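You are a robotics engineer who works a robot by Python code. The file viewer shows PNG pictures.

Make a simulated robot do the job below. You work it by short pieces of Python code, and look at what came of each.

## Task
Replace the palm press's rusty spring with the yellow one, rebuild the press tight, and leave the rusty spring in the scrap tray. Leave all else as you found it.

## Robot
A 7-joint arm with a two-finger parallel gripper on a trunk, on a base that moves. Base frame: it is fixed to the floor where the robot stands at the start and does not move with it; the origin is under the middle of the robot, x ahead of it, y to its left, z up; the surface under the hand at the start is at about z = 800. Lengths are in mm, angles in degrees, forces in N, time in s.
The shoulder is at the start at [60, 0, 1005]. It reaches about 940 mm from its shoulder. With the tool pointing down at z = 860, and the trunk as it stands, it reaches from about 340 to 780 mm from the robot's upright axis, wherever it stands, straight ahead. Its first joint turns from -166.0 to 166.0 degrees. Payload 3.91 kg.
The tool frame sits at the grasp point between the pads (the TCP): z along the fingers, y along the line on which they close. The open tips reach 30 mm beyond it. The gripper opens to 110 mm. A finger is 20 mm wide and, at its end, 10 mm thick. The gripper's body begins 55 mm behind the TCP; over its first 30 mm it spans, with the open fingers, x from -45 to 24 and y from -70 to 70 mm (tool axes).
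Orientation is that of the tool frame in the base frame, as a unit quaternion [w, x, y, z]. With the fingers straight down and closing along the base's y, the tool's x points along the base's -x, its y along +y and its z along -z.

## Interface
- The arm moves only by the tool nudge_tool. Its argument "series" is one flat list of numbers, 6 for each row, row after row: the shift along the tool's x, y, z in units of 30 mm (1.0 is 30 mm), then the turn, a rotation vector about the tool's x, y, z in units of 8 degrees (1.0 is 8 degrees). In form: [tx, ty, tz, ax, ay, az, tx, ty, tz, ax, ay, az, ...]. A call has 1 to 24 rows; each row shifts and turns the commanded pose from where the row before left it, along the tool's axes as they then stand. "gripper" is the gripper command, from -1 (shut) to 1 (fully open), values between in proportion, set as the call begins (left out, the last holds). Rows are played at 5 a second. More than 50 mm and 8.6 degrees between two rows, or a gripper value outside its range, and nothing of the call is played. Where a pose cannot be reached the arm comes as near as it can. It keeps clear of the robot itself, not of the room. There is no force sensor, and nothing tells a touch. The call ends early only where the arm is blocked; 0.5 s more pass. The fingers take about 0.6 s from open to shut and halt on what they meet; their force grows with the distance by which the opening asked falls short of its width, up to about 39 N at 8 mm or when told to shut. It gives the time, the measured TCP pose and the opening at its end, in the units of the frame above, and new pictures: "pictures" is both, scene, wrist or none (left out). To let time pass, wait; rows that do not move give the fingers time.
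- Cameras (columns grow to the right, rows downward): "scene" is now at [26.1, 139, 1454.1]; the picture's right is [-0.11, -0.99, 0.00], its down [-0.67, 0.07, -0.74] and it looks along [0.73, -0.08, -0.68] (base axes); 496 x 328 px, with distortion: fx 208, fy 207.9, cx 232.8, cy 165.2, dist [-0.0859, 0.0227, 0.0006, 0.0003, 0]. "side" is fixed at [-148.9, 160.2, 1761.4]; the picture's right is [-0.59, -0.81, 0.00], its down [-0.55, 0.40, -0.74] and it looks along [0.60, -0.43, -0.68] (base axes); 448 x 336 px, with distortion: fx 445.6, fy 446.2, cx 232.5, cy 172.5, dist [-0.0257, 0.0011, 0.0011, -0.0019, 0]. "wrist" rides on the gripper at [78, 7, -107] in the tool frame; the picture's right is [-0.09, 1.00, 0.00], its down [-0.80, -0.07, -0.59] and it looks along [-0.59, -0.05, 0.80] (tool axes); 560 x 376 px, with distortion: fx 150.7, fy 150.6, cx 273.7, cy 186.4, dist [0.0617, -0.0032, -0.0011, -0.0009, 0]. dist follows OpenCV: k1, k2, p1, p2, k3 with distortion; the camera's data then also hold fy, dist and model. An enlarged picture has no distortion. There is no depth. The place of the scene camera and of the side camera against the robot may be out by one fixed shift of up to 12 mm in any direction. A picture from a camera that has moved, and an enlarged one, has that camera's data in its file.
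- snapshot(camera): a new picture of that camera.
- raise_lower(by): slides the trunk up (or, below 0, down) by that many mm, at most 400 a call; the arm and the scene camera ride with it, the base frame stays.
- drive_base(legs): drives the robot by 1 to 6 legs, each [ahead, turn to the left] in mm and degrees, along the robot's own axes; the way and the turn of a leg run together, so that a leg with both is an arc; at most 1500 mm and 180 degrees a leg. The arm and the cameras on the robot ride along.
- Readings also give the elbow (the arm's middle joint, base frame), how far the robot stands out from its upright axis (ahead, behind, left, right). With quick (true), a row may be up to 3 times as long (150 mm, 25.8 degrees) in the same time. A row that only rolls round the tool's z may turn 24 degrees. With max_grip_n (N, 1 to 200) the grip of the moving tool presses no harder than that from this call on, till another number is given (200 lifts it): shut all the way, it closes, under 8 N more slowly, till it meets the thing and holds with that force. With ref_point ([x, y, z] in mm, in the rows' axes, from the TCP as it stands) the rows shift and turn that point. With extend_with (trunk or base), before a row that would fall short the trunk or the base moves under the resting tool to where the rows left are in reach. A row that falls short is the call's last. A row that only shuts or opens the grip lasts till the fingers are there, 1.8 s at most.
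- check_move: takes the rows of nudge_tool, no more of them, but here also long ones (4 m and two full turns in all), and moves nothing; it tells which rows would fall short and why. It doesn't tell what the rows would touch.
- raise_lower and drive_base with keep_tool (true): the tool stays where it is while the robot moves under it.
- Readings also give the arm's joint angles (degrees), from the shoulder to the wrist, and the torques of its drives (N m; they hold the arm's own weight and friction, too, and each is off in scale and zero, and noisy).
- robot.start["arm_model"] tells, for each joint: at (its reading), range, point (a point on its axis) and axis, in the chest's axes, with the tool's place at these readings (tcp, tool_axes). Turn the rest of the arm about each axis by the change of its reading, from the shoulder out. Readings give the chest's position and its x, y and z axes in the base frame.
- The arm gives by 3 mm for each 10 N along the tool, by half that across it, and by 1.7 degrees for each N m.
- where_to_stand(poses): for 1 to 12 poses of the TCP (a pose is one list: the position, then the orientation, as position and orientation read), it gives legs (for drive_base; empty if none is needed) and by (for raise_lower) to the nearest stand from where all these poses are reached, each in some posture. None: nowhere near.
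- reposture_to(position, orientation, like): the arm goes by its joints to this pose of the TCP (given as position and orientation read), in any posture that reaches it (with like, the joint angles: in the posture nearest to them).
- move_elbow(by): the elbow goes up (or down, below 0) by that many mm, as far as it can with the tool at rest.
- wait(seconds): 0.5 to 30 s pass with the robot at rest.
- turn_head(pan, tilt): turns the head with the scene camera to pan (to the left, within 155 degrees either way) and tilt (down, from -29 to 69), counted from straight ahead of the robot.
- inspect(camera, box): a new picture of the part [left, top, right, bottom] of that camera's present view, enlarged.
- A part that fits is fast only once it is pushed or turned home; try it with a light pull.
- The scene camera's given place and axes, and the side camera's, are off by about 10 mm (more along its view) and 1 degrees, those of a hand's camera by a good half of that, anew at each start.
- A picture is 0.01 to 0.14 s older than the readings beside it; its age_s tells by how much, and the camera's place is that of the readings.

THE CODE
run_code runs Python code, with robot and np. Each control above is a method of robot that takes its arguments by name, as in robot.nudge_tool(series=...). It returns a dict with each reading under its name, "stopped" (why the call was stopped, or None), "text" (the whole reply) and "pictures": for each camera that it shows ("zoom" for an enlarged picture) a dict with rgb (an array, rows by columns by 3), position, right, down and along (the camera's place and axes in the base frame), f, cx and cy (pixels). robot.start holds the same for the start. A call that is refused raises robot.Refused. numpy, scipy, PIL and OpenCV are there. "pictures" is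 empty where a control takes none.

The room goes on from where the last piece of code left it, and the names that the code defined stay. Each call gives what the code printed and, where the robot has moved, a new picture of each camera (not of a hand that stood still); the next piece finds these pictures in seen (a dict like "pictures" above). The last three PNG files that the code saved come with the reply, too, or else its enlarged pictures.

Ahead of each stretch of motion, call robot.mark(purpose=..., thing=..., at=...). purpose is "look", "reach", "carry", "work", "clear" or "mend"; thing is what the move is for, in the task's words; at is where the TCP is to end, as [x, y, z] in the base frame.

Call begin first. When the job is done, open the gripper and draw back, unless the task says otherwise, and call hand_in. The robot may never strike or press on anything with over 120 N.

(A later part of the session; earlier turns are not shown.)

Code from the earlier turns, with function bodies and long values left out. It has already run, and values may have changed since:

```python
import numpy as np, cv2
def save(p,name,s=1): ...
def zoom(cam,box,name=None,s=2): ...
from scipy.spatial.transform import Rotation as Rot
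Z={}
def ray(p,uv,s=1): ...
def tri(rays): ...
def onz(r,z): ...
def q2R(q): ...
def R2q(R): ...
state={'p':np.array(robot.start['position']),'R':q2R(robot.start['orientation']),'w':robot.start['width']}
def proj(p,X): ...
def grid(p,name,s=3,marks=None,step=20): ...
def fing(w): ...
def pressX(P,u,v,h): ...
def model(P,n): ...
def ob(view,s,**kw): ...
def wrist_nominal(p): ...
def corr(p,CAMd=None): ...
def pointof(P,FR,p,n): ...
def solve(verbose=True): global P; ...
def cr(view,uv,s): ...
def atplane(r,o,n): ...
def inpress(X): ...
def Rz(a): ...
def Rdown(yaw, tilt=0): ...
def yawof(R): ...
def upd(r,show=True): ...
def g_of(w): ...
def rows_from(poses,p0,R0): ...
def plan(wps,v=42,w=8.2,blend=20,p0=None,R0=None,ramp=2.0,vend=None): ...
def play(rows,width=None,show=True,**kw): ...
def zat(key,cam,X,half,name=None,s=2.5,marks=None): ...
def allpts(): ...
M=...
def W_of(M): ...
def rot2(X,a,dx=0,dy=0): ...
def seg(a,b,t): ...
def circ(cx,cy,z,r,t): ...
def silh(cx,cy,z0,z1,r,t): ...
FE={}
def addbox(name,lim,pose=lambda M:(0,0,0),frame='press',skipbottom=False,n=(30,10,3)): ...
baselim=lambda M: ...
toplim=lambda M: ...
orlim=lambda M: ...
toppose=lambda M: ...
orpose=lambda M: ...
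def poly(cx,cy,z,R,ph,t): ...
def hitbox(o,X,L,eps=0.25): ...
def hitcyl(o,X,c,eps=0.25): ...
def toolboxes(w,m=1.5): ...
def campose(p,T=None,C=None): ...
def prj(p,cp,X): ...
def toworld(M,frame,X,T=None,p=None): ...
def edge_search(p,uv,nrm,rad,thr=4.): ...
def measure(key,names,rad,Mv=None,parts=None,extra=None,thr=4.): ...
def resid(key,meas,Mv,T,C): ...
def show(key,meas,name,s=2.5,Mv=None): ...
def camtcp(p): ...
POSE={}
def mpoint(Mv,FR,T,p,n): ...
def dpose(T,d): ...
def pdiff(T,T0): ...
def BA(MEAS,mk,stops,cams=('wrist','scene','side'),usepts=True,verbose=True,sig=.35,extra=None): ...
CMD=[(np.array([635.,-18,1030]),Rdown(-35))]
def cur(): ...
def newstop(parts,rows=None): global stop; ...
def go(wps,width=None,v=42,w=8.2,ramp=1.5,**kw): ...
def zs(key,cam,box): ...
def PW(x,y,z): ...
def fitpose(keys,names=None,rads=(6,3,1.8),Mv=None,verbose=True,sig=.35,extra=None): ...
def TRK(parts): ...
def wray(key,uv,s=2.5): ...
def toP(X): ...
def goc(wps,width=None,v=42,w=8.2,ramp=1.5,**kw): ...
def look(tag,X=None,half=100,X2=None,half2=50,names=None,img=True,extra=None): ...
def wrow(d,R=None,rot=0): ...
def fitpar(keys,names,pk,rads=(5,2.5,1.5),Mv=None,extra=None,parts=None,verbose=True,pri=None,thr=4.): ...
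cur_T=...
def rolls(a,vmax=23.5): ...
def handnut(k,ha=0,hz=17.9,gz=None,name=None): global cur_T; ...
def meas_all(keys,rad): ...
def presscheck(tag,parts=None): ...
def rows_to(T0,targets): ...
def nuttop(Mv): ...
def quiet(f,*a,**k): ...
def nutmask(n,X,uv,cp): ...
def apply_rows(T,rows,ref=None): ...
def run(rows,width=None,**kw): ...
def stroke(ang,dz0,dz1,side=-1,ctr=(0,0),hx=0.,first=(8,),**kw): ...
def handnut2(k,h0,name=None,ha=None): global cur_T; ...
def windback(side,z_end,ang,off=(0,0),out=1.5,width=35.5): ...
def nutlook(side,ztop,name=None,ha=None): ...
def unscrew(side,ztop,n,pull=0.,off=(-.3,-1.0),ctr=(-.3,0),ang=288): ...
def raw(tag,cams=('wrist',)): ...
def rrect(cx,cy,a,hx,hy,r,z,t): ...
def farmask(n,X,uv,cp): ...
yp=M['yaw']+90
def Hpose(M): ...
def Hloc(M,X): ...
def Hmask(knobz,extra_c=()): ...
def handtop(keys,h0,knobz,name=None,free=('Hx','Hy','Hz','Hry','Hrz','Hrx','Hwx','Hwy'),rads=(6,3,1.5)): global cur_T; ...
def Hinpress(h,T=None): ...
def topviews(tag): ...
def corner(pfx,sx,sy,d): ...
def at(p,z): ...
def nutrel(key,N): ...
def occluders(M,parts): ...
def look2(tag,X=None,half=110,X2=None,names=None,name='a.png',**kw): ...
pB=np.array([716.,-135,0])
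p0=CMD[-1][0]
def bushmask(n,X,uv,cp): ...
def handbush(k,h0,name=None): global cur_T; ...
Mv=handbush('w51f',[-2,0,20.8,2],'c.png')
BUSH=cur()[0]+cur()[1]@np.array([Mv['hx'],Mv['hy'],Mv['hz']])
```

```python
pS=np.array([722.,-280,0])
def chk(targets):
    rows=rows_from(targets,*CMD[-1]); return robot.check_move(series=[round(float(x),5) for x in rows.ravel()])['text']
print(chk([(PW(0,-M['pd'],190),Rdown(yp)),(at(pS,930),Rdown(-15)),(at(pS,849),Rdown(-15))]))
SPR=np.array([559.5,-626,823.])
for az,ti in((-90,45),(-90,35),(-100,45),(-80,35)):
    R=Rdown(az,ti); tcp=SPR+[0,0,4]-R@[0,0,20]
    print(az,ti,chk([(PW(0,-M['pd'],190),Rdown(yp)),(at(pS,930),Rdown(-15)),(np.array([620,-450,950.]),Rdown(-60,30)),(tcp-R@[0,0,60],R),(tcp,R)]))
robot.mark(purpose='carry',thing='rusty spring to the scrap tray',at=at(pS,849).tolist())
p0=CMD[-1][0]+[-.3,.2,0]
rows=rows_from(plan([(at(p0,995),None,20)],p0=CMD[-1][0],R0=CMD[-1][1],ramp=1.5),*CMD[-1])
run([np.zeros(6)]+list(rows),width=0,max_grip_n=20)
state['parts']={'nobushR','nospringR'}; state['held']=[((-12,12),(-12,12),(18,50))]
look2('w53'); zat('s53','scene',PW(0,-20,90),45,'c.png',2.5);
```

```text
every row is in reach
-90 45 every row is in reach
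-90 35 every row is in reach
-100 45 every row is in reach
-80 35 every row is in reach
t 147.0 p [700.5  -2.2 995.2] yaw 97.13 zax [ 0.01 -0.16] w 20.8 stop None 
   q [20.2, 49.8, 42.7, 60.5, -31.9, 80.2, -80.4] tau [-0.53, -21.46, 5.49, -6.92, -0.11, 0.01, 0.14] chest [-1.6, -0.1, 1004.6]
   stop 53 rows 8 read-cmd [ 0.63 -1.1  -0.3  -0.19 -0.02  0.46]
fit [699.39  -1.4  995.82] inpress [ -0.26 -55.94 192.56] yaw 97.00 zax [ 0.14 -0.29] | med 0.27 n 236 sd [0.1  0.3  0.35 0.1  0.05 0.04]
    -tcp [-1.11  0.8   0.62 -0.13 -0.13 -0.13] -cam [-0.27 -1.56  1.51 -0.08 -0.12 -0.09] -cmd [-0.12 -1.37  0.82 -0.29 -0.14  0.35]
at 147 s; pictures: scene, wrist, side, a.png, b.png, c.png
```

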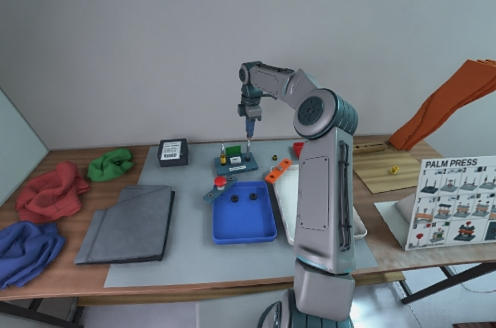

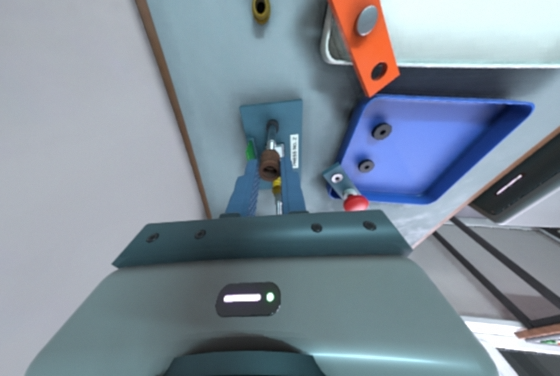

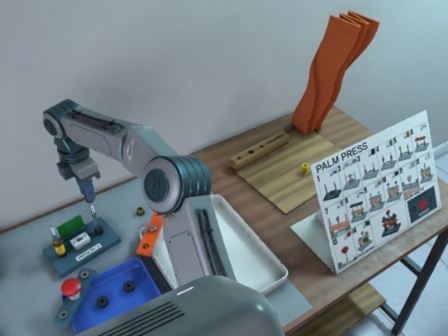

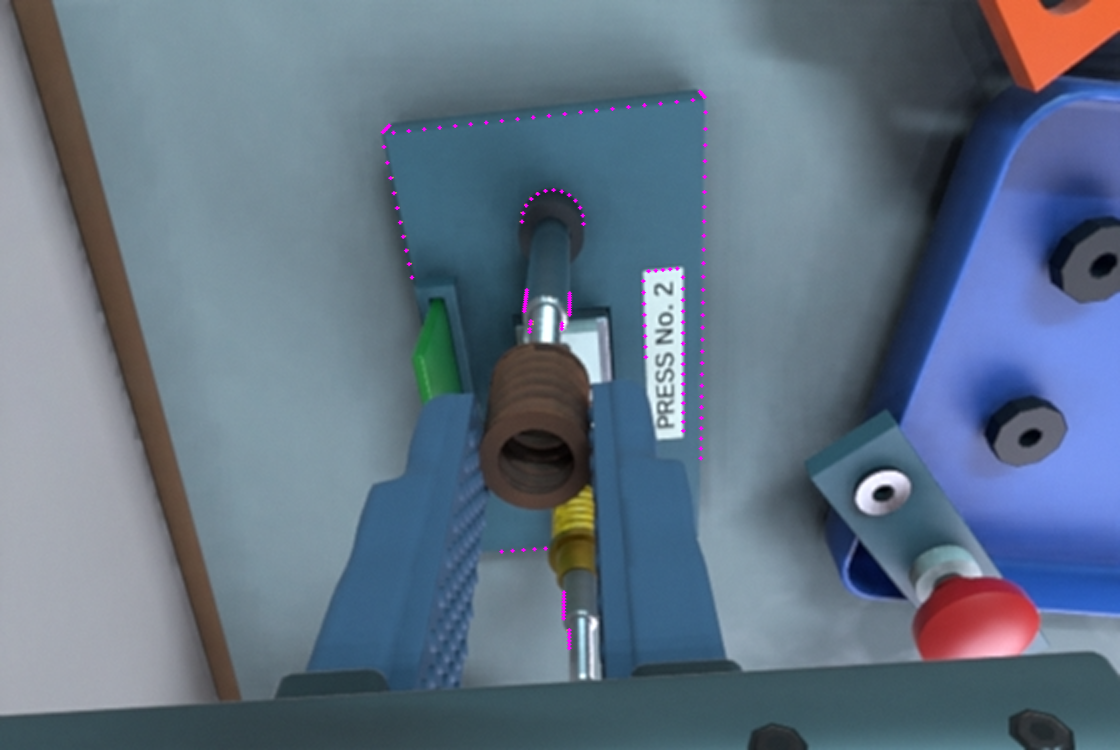

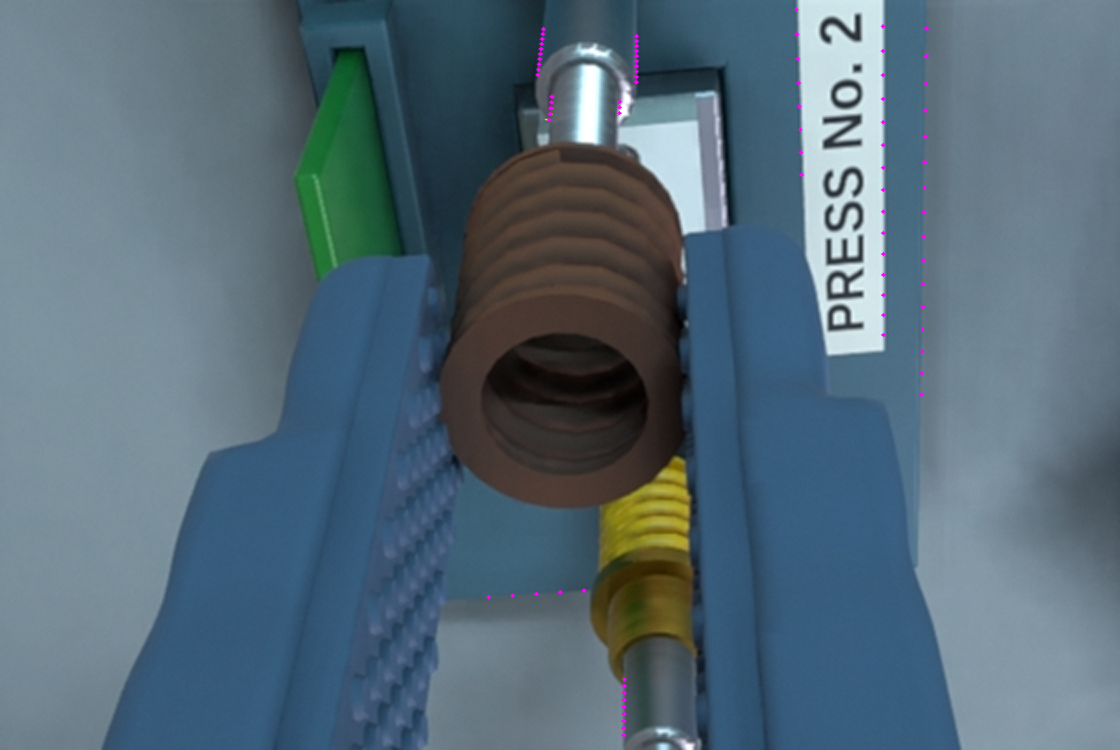

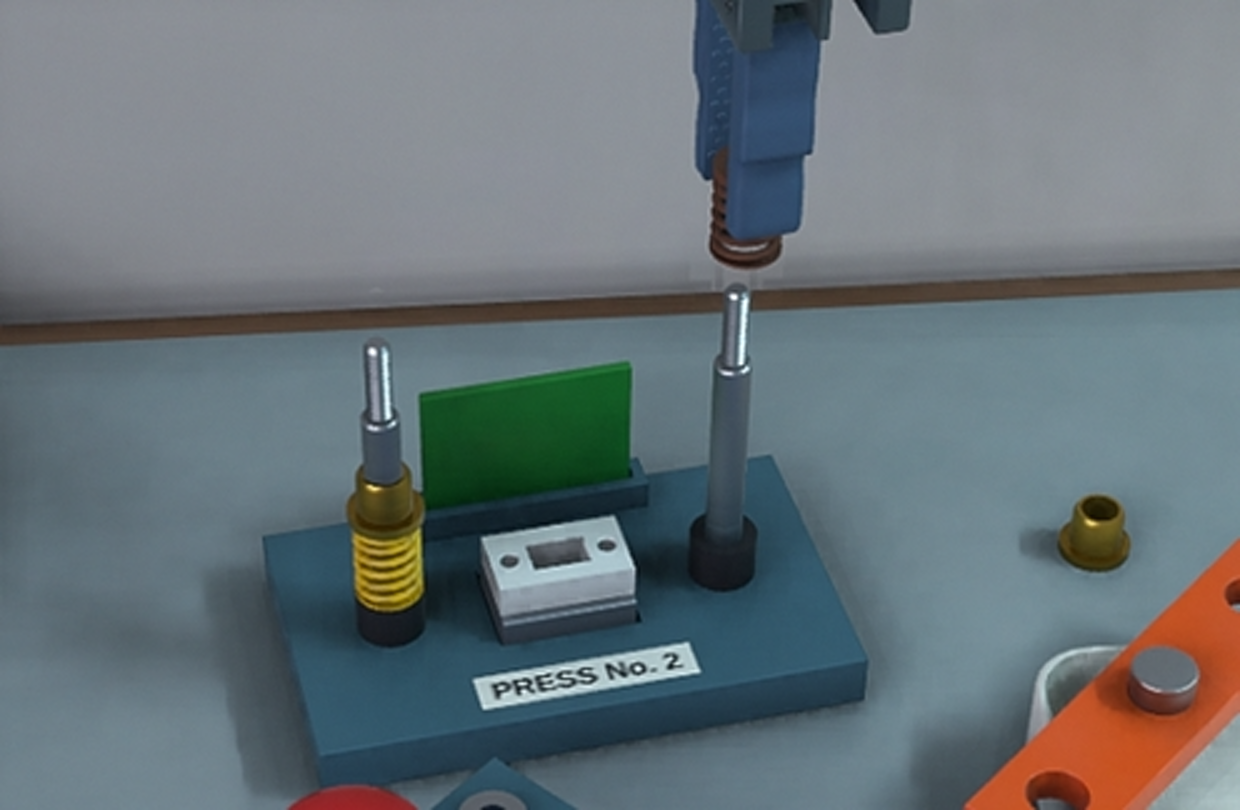

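```python
zat('w53b','wrist',[716.5,-131,810],46); zat('d53b','side',[716.5,-131,810],38); 
M.update(Ux=716.5,Uy=-131.,Uz=801.)
FE['Ufl1']=('loop','world',lambda M,t:circ(M['Ux'],M['Uy'],M['Uz']+4,M['flr'],t),60)
FE['Ubore']=('loop','world',lambda M,t:circ(M['Ux'],M['Uy'],M['Uz']+17,M['bri'],t),48)
Mv,me=fitpar(['w53b'],['Ufl1','Ubore'],['Ux','Uy','Uz'],rads=(8,4,2,1)); show('w53b',me['w53b'],'c.png',2,Mv); BUSH=np.array([Mv['Ux'],Mv['Uy'],Mv['Uz']])
goc([([712,-90,990],Rdown(62)),([718,-230,945],Rdown(8)),(at(pS,900),Rdown(-15)),(at(pS,862),None,18),(at(pS,849.5),None,5)],v=40,ramp=1.4,max_grip_n=12)
zat('w54f','wrist',cur()[0]+cur()[1]@np.array([0,0,35]),90,'a.png',2); zat('d54','side',at(pS,820),45,'b.png',2.5); raw('r54')
```

```text
Ux=716.47(0.03) Uy=-130.77(0.05) Uz=800.94(0.31) | med 0.31 n 84
t 151.2 p [ 722.9 -278.1  851.4] yaw -14.48 zax [0.01 0.11] w 20.8 stop None 
   q [27.7, 70.4, 17.9, 33.7, -17.1, 77.4, -3.2] tau [0.38, -23.54, 2.68, -7.24, -0.17, 0.1, 0.04] chest [-1.8, -0.2, 1004.7]
   stop 54 rows 20 read-cmd [0.87 1.95 1.78 0.18 0.   0.47]
at 151 s; pictures: scene, wrist, side, c.png, a.png, b.png
```

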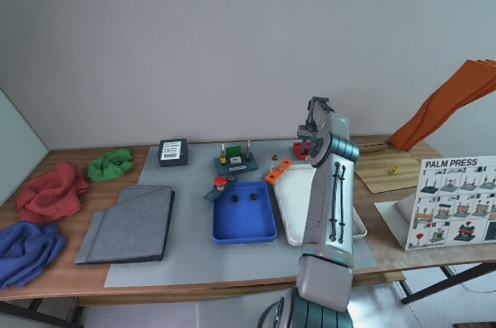

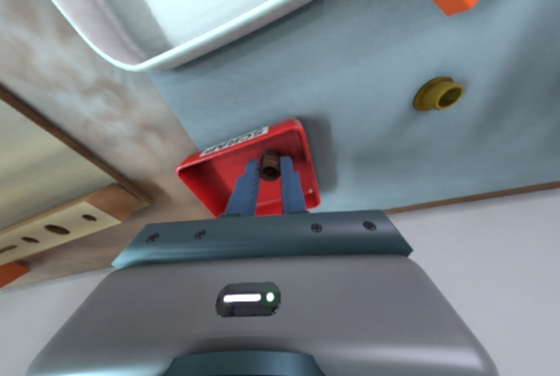

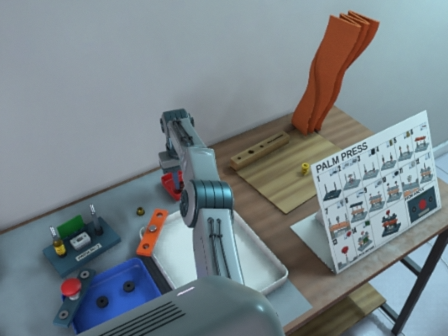

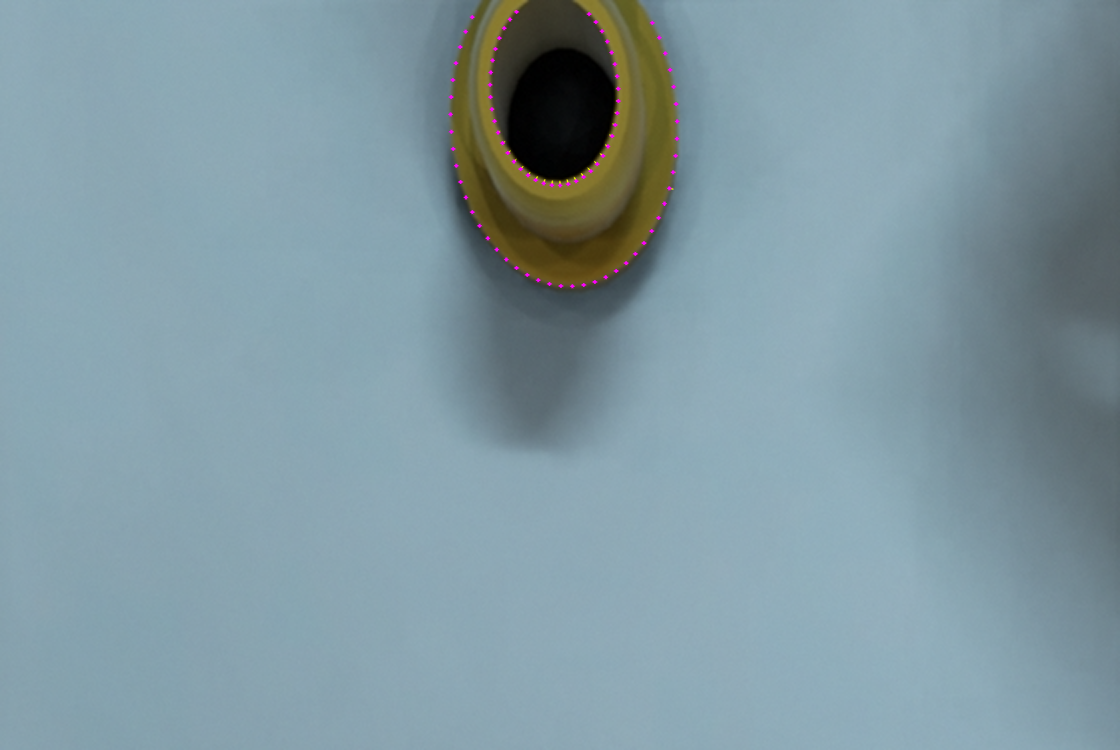

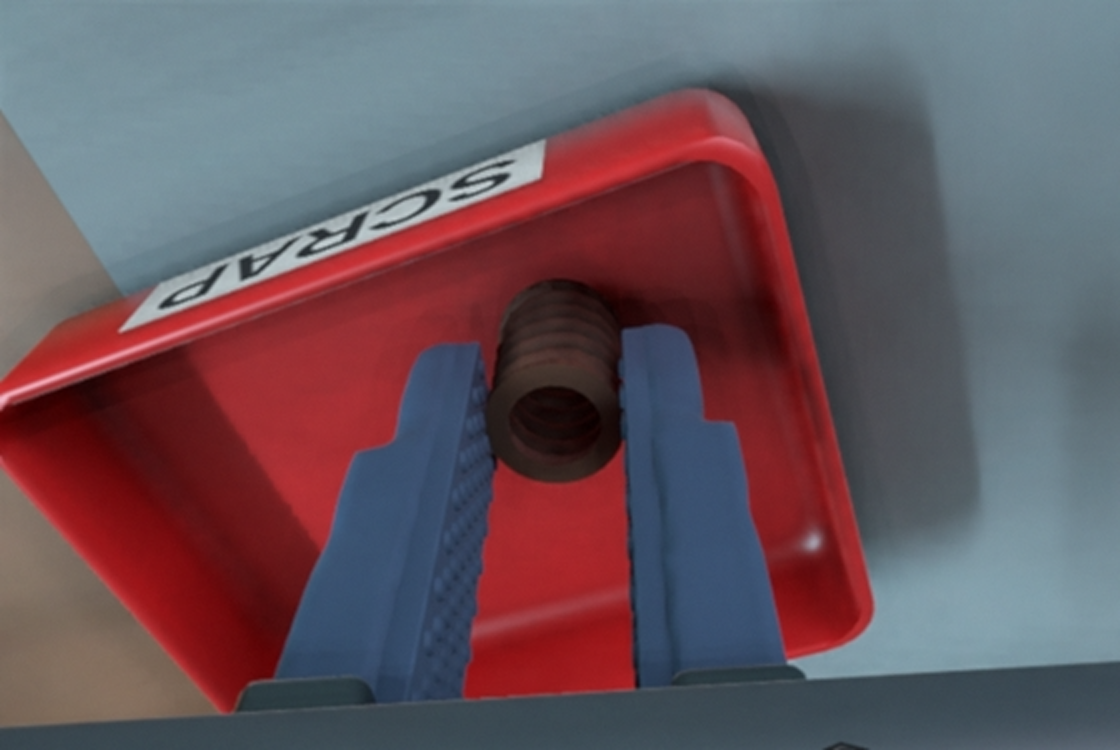

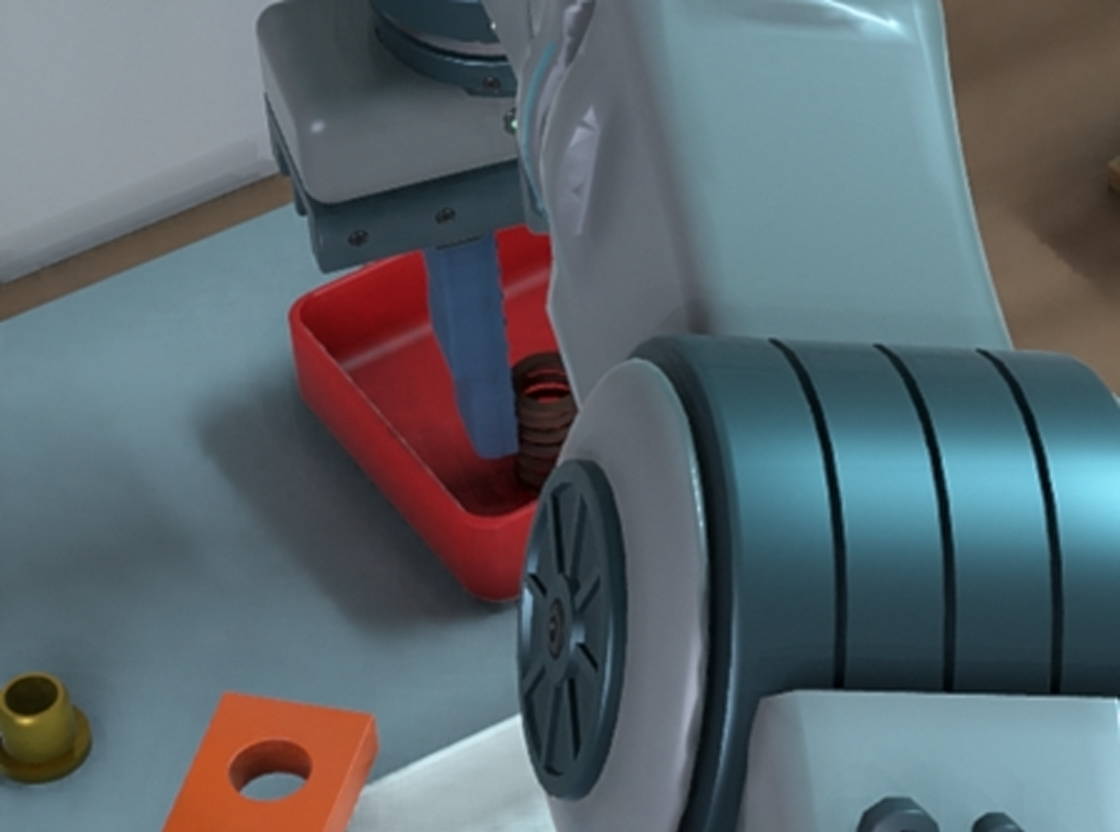

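```python
AM=robot.start['arm_model']
def fk(q,chest):
    R=np.eye(3); t=np.zeros(3); pts=[]
    for i in range(7):
        p=np.array(AM['point'][i]); a=np.array(AM['axis'][i]); a=a/np.linalg.norm(a)
        pts.append(R@p+t); Ri=Rot.from_rotvec(a*np.radians(q[i]-AM['at'][i])).as_matrix()
        t=t+R@(p-Ri@p); R=R@Ri
    pts.append(R@np.array(AM['tcp'])+t); return np.array(pts)+np.array(chest)
SH=[np.array(v) for v in([233,-437,802.],[383,-443,1065.],[367,-863,1060.],[216,-857,802.])]
def sheetpts():
    return np.array([SH[0]+(SH[1]-SH[0])*a+(SH[3]-SH[0])*b for a in np.linspace(0,1,30) for b in np.linspace(0,1,30)])
def clear():
    r=state['r']; p=fk(r['joint angles'],r['chest position']); S=sheetpts(); out=[]
    for a,b in((1,3),(3,5),(5,7)):
        d=p[b]-p[a]; f=np.clip((S-p[a])@d/(d@d),0,1); out.append(round(float(np.linalg.norm(S-p[a]-f[:,None]*d,axis=1).min())))
    print('axis-to-sheet: upper arm, forearm, hand',out,'elbow',p[3].round(0),'wrist',p[5].round(0),'tcp',p[7].round(0))
clear()
robot.mark(purpose='clear',thing='rusty spring',at=at(pS,890).tolist())
run([np.zeros(6)],width=33); state['held']=[]
zat('w55f','wrist',cur()[0]+cur()[1]@np.array([0,0,35]),70,'c.png',1.6)
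RS=Rdown(-92,45); tS=SPR+[0,0,4]-RS@[0,0,20]; print(tS)
robot.mark(purpose='reach',thing='yellow spring',at=tS.round().tolist())
goc([(at(pS,895)+[-3,0,0],Rdown(-16,1)),([665,-390,925],Rdown(-50,22)),([585,-505,915],Rdown(-84,41))],v=40,ramp=1.4,width=38)
clear(); raw('r56')
zat('w56','wrist',SPR,60,'a.png',2); zat('d56','side',[500,-520,950],120,'b.png',2.5)
```

```text
axis-to-sheet: upper arm, forearm, hand [283, 269, 376] elbow [ 391. -162. 1098.] wrist [ 721. -278. 1057.] tcp [ 721. -278.  852.]
t 151.9 p [ 721.7 -279.   850.1] yaw -15.06 zax [-0.1   0.13] w 33.1 stop None 
   q [27.7, 70.6, 17.8, 33.4, -17.1, 77.5, -2.8] tau [-0.64, -26.02, 2.67, -7.74, -0.04, 0.17, 0.04] chest [-1.5, -0.3, 1004.6]
   stop 55 rows 1 read-cmd [-0.13  1.34  0.46  0.16  0.08 -0.06]
[ 559.99355342 -611.86647938  841.14213562]
t 154.9 p [ 587.2 -504.5  914.8] yaw -83.84 zax [  4.06 -37.39] w 38.1 stop None 
   q [24.5, 51.5, -20.2, 71.7, -27.2, 33.8, 69.8] tau [-0.68, -22.58, -1.49, -7.79, -0.48, -0.07, 0.11] chest [1.3, -0.7, 1005.4]
   stop 56 rows 13 read-cmd [ 3.03  0.56  0.35 -0.01 -0.05  0.15]
axis-to-sheet: upper arm, forearm, hand [335, 190, 202] elbow [ 347. -145. 1214.] wrist [ 575. -371. 1070.] tcp [ 589. -504.  915.]
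at 155 s; pictures: scene, wrist, side, c.png, a.png, b.png
```

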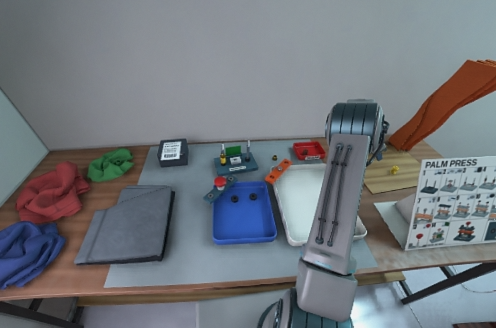

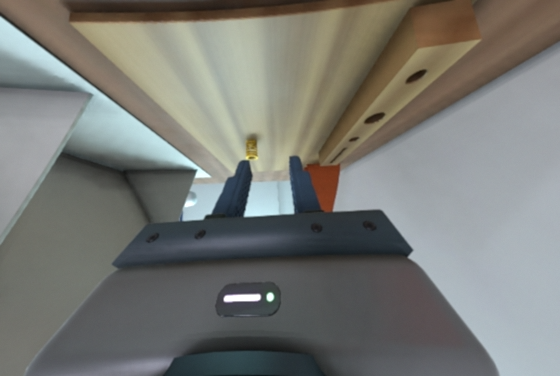

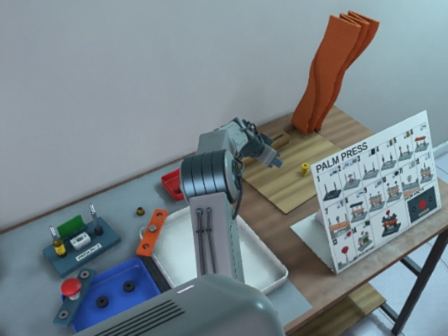

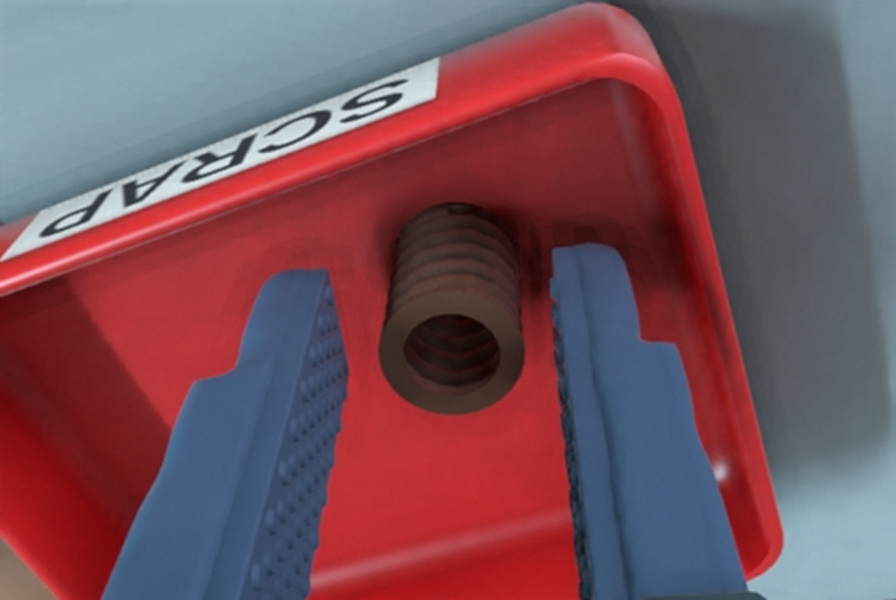

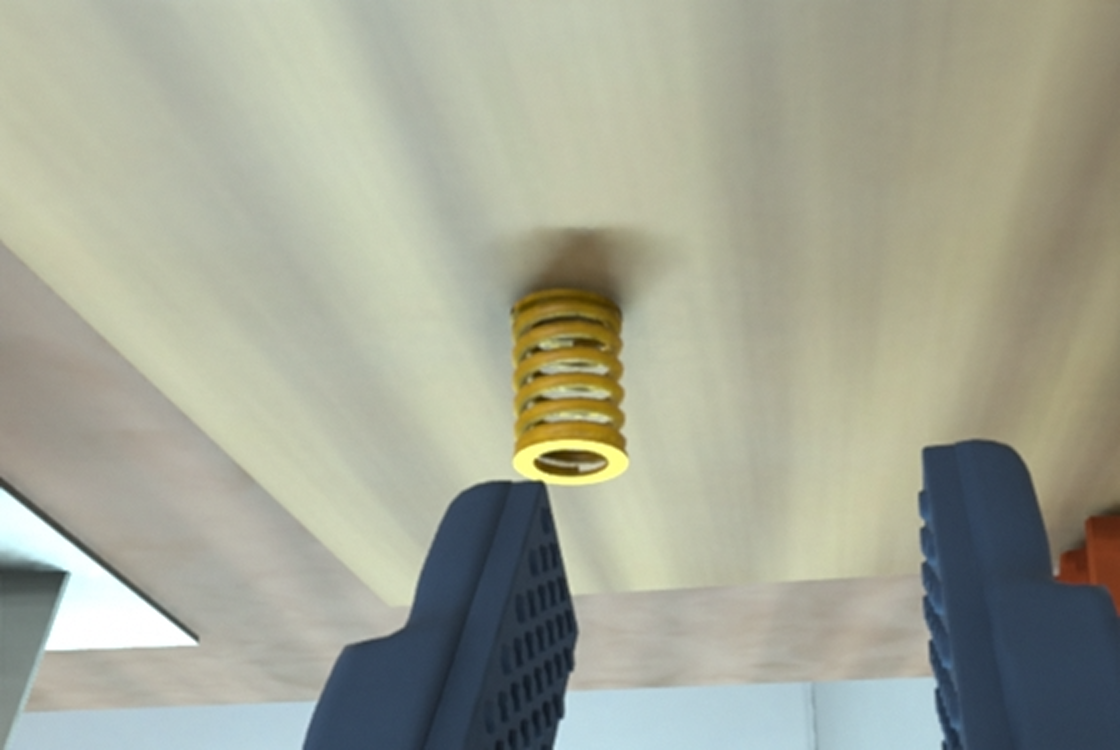

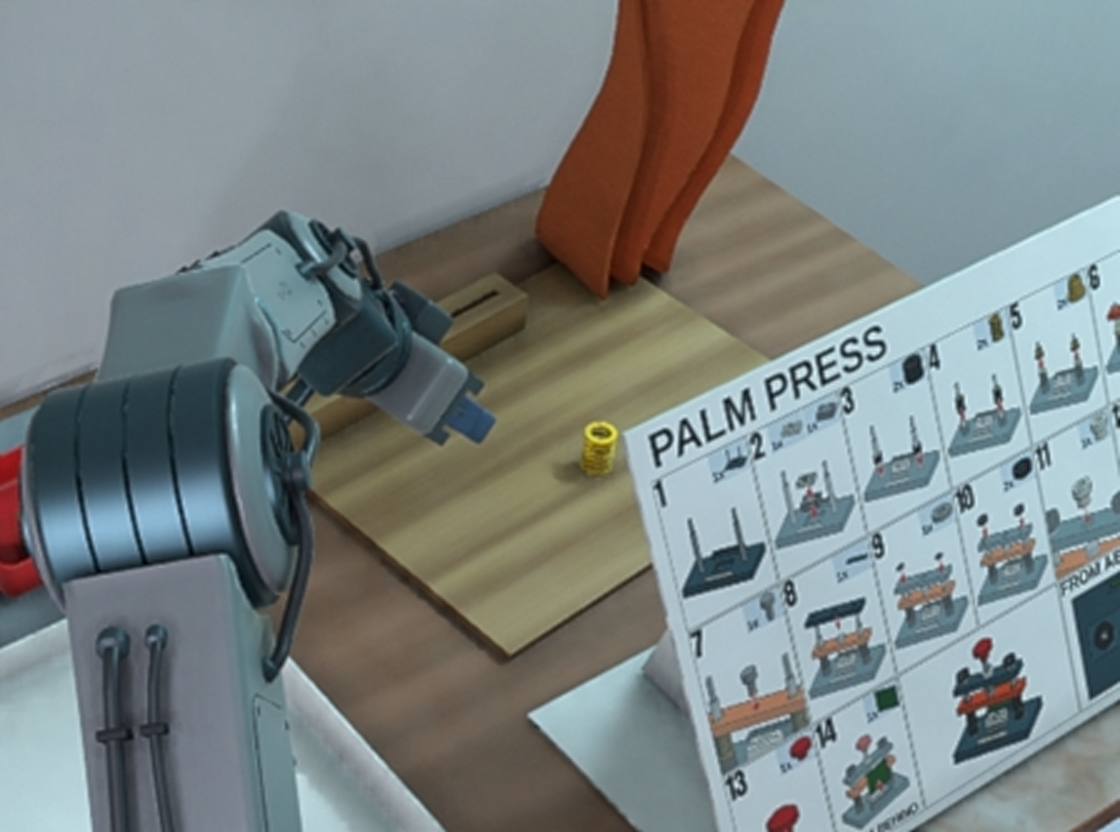

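```python
M.update(Yx=559.5,Yy=-626.,Yz=838.,Yro=10.5,Yri=7.0,Yh=30.)
FE['Yo']=('loop','world',lambda M,t:circ(M['Yx'],M['Yy'],M['Yz'],M['Yro'],t),48)
FE['Yi']=('loop','world',lambda M,t:circ(M['Yx'],M['Yy'],M['Yz'],M['Yri'],t),40)
FE['Yb']=('loop','world',lambda M,t:circ(M['Yx'],M['Yy'],M['Yz']-M['Yh'],M['Yro'],t),48)
zat('d56s','side',SPR,38); zat('s56s','scene',SPR,42); zat('w56s','wrist',SPR,46)
r1=wray('w56',(571,461),2); r0=wray('wrist_sp',(435,587),2.5); r2=wray('side_sp',(948,502),3)
print(tri([r1,r0]),tri([r1,r2]),tri([r0,r1,r2]))
X=tri([r0,r1,r2])[0]; M.update(Yx=X[0],Yy=X[1],Yz=X[2])
def ymask(n,X,uv,cp):
    if n!='Yb': return np.ones(len(X),bool)
    c=X.mean(0); d=cp[0]-c; d[2]=0; d/=np.linalg.norm(d); return (X-c)@d>3
Mv,me=fitpar(['w56s'],['Yo','Yi','Yb'],['Yx','Yy','Yz','Yh','Yri'],rads=(4,2,1),extra=ymask); show('w56s',me['w56s'],'a.png',2,Mv)
Mv2,me=fitpar(['w56s','d56s'],['Yo','Yi','Yb'],['Yx','Yy','Yz','Yh','Yri','Yro'],rads=(2,1,.7),extra=ymask,Mv=Mv); show('d56s',me['d56s'],'b.png',2,Mv2)
```

```text
(array([ 560.81128953, -629.0298038 ,  838.1676042 ]), [1.1, 1.1]) (array([ 560.82854122, -627.72786863,  839.17400501]), [0.8, 0.8]) (array([ 560.66234821, -627.9186595 ,  838.53208586]), [1.0, 1.3, 0.3])
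    Yx=555.31(0.19) Yy=-673.78(1.64) Yz=820.36(0.68) Yh=36.89(0.25) Yri=10.51(0.09) | med 0.29 n 70
    Yx=554.72(0.05) Yy=-676.64(0.15) Yz=819.25(0.08) Yh=37.28(0.08) Yri=10.57(0.06) Yro=10.60(0.05) | med 0.41 n 121
at 155 s; pictures: a.png, b.png
```

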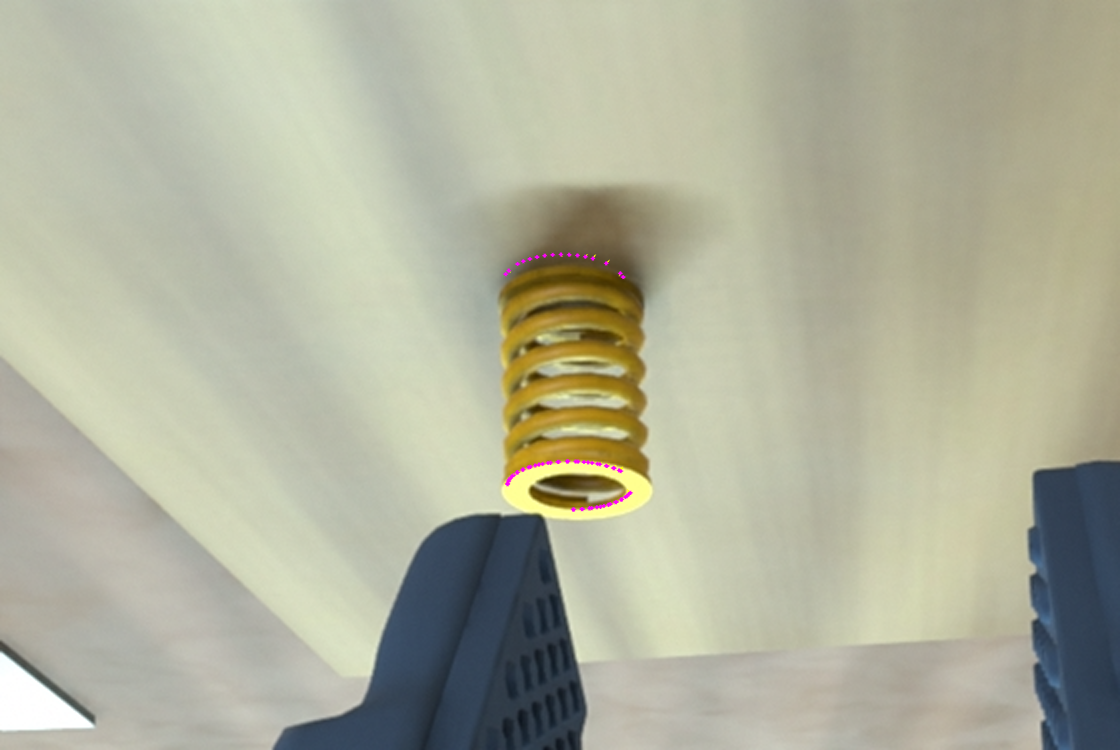

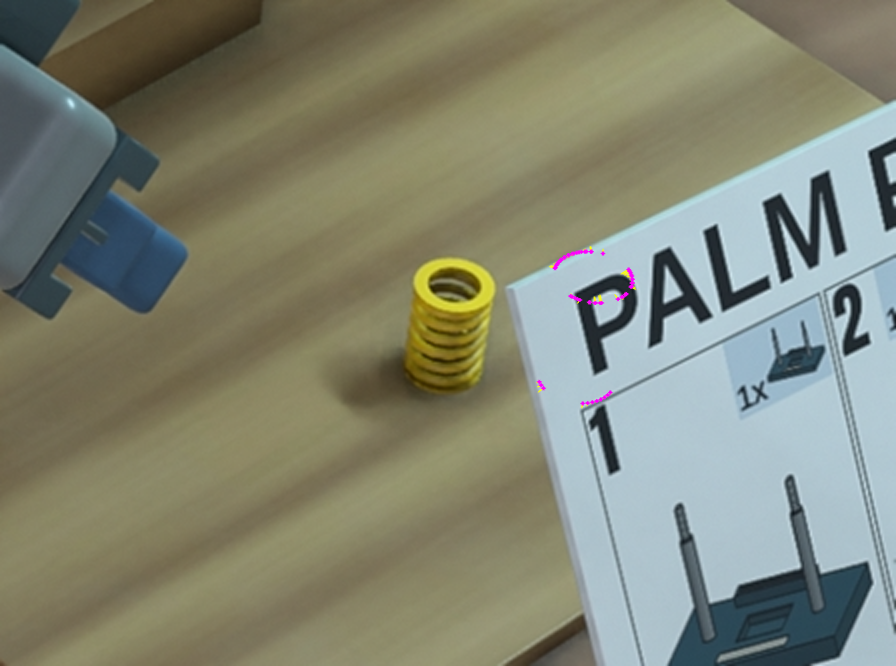

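```python
SPT=np.array([560.7,-628,838.5]); tS=SPT+[0,0,-11]-RS@[0,0,20]
print(chk([(tS-RS@[0,0,45],RS),(tS,RS)]))
goc([(tS-RS@[0,0,50]+[-1,0,0],RS),(tS-RS@[0,0,14]+[-1,0,0],RS,20),(tS+[-1,0,0],RS,7)],v=30,ramp=1.3)
clear()
zat('w57','wrist',SPT-[0,0,12],46,'a.png',2); zat('d57','side',SPT,38,'b.png',2.5); zat('d57w','side',[480,-480,1000],130,'c.png',2)
print(cur()[1].T@(SPT-cur()[0]))
```

```text
every row is in reach
t 156.8 p [ 563.  -614.2  841.1] yaw -91.84 zax [ -1.44 -40.49] w 38.1 stop None 
   q [34.0, 68.6, -21.5, 51.1, -26.5, 36.3, 72.6] tau [-0.4, -25.57, -1.42, -7.62, -0.45, -0.2, 0.08] chest [1.1, -0.7, 1004.9]
   stop 57 rows 8 read-cmd [ 3.19 -0.46 -0.88 -0.03  0.16  0.16]
axis-to-sheet: upper arm, forearm, hand [232, 128, 202] elbow [ 357. -217. 1111.] wrist [ 569. -470.  986.] tcp [ 564. -615.  841.]
[-8.11025607 -2.2360273  11.33401193]
at 157 s; pictures: scene, wrist, side, a.png, b.png, c.png
```

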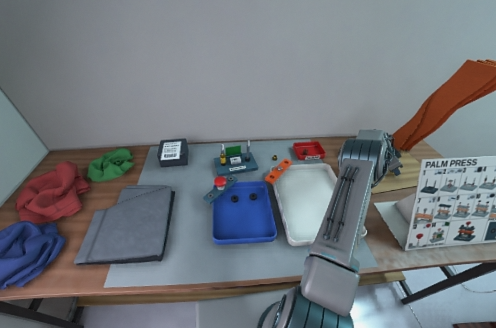

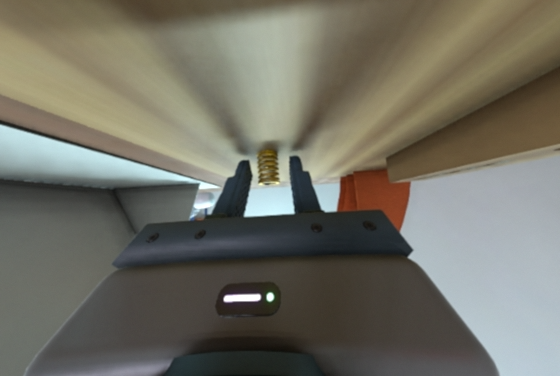

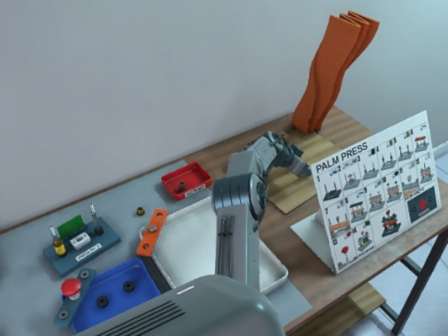

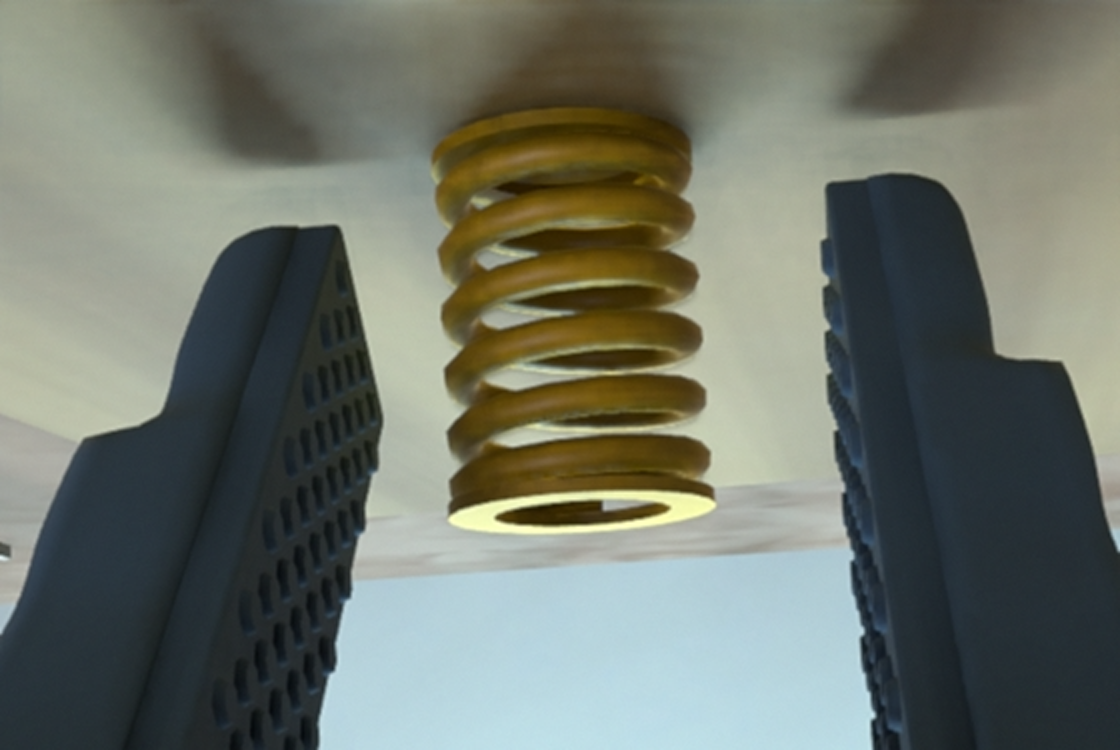

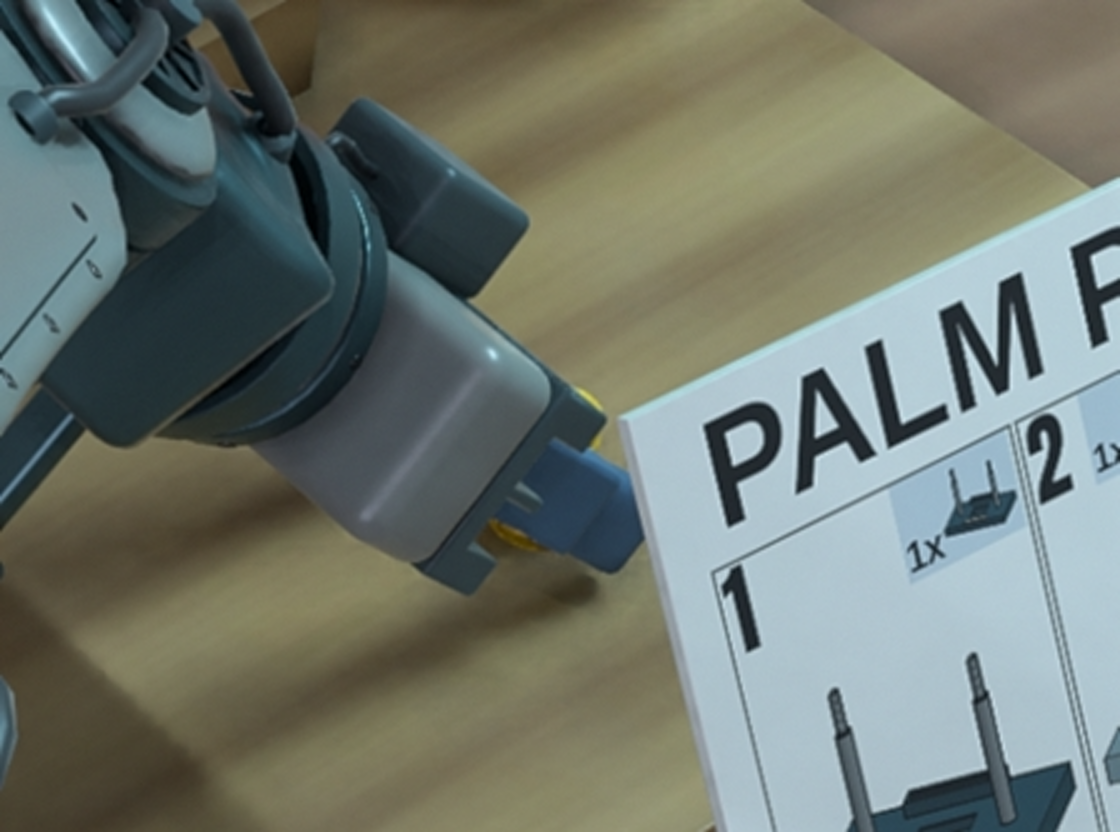

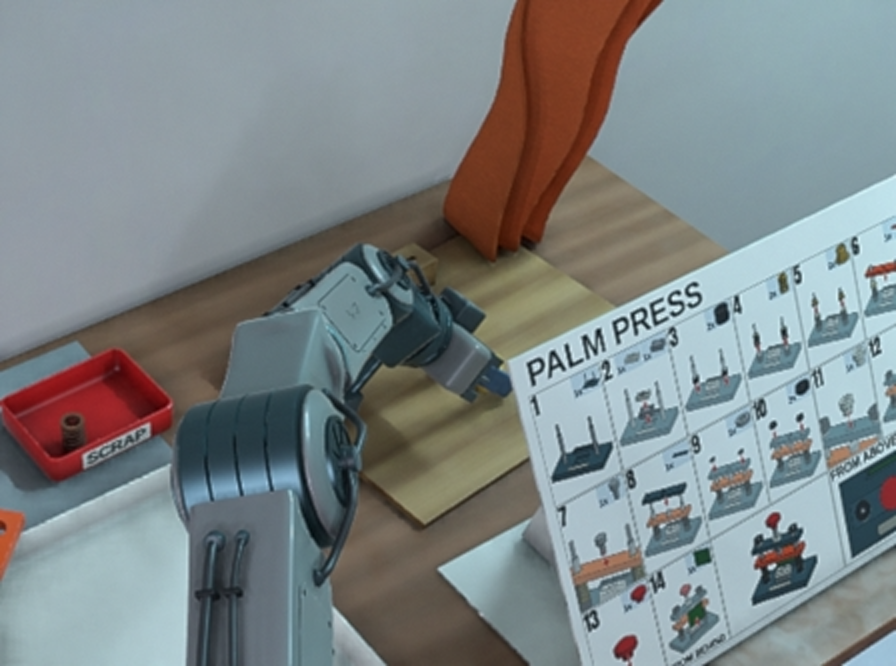

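```python
M.update(Sx=-8.,Sy=-2.,Sz=11.3,Sa=45.,Sb=0.,Yro=10.5,Yri=6.9,Yh=29.8)
def Sloc(M,X):
    # local z points down the spring; Sa = tilt of the tool against it
    R=Rot.from_euler('yx',[M['Sa'],M['Sb']],degrees=True).as_matrix(); return X@R.T+np.array([M['Sx'],M['Sy'],M['Sz']])
FE['So']=('loop','tool',lambda M,t:Sloc(M,circ(0,0,0,M['Yro'],t)),64)
FE['Si']=('loop','tool',lambda M,t:Sloc(M,circ(0,0,0,M['Yri'],t)),48)
FE['Sb']=('loop','tool',lambda M,t:Sloc(M,circ(0,0,M['Yh'],M['Yro'],t)),64)
def tray_(key,uv,s=2):
    o,d=wray(key,uv,s); T=POSE[Z[key]['stop']]; return T[1].T@(o-T[0]),T[1].T@d
(o,d1),(o,d2)=tray_('w57',(448,519)),tray_('w57',(717,503)); ang=np.arccos(d1@d2); dm=(d1+d2)/np.linalg.norm(d1+d2); c=o+dm*10.5/np.sin(ang/2); print(c, cur()[0]+cur()[1]@c)
def smask(n,X,uv,cp):
    if n!='Sb': return np.ones(len(X),bool)
    c=X.mean(0); d=cp[0]-c; d[2]=0; d/=np.linalg.norm(d); return (X-c)@d>2
def handspring(k,S0,name=None,free=('Sx','Sy','Sz','Sb'),rads=(1.5,1,.7)):
    Mv,me=fitpar([k],['So','Si','Sb'],list(free),rads=rads,extra=smask,Mv=dict(M,**S0,thz=0.),parts={'nospringL','nospringR'})
    if name: show(k,me[k],name,2,Mv)
    return {k:Mv[k] for k in('Sx','Sy','Sz','Sa','Sb')}
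S0=handspring('w57',dict(Sx=c[0],Sy=c[1],Sz=c[2],Sa=45.,Sb=0),'a.png',free=('Sx','Sy','Sz','Sb','Yri','Yh'))
```

```text
[-7.53421832 -1.24065778 11.57911545] [ 561.7007796  -627.79841198  837.91651207]
    Sx=-7.93(0.20) Sy=-1.34(0.04) Sz=11.86(0.28) Sb=-0.13(0.09) Yri=6.77(0.03) Yh=30.08(0.10) | med 0.20 n 126
at 157 s; pictures: a.png
```

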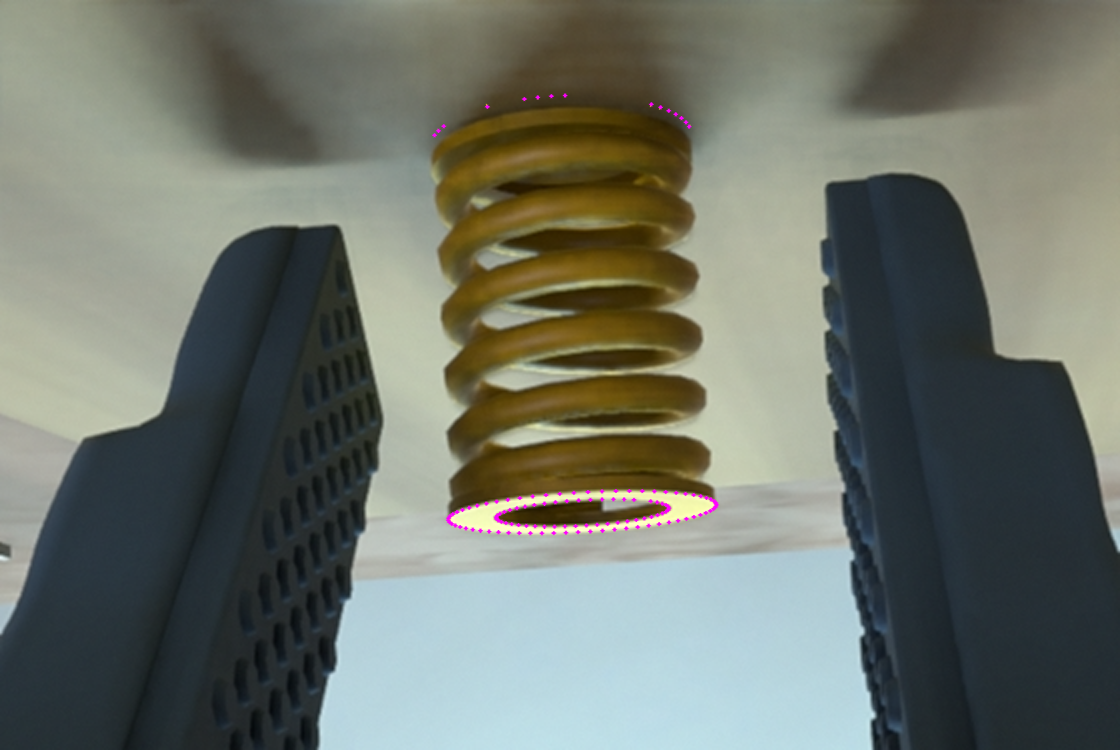

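```python
M.update(Yri=6.8,Yh=29.3)
cS=np.array([-7.9,0,11.8]); RP=Rdown(12,45)
def tcp_for(c,R,X): return X-R@c
hov=tcp_for(cS,RP,PW(0,-M['pd'],129.6+9+29.5)); fin=tcp_for(cS,RP,PW(0,-M['pd'],63))
p0=CMD[-1][0]
wps=[(p0+[2,3,22],RS,14),([578,-545,915],Rdown(-85,45)),([625,-390,965],Rdown(-55,45)),([665,-150,990],Rdown(-10,45)),(hov+[-3,-14,9],RP),(hov,RP,8)]
poses=plan(wps,44,8.2,p0=CMD[-1][0],R0=CMD[-1][1],ramp=1.4); print(len(poses))
print(chk(poses[1::2][:15]+[(hov,RP),((hov+fin)/2,RP),(fin,RP)]))
robot.mark(purpose='carry',thing='yellow spring onto the right post',at=fin.round().tolist())
run([wrow([-1,0,0]),np.zeros(6)],width=0,max_grip_n=26)
zat('w58','wrist',SPT-[0,0,12],46); S1=handspring('w58',dict(S0,Sy=-.15),'c.png')
```

```text
20
every row is in reach
t 158.0 p [ 562.5 -614.4  841.8] yaw -91.84 zax [ -1.44 -40.49] w 20.6 stop None 
   q [34.0, 68.5, -21.5, 51.2, -26.5, 36.4, 72.5] tau [-0.08, -25.52, -1.12, -7.8, -0.41, -0.08, 0.04] chest [1.1, -0.8, 1004.9]
   stop 58 rows 2 read-cmd [ 3.15 -0.55  0.26  0.04  0.14  0.21]
    Sx=-7.02(0.09) Sy=0.55(0.03) Sz=10.07(0.12) Sb=-0.09(0.11) | med 0.26 n 112
at 158 s; pictures: scene, wrist, side, c.png
```

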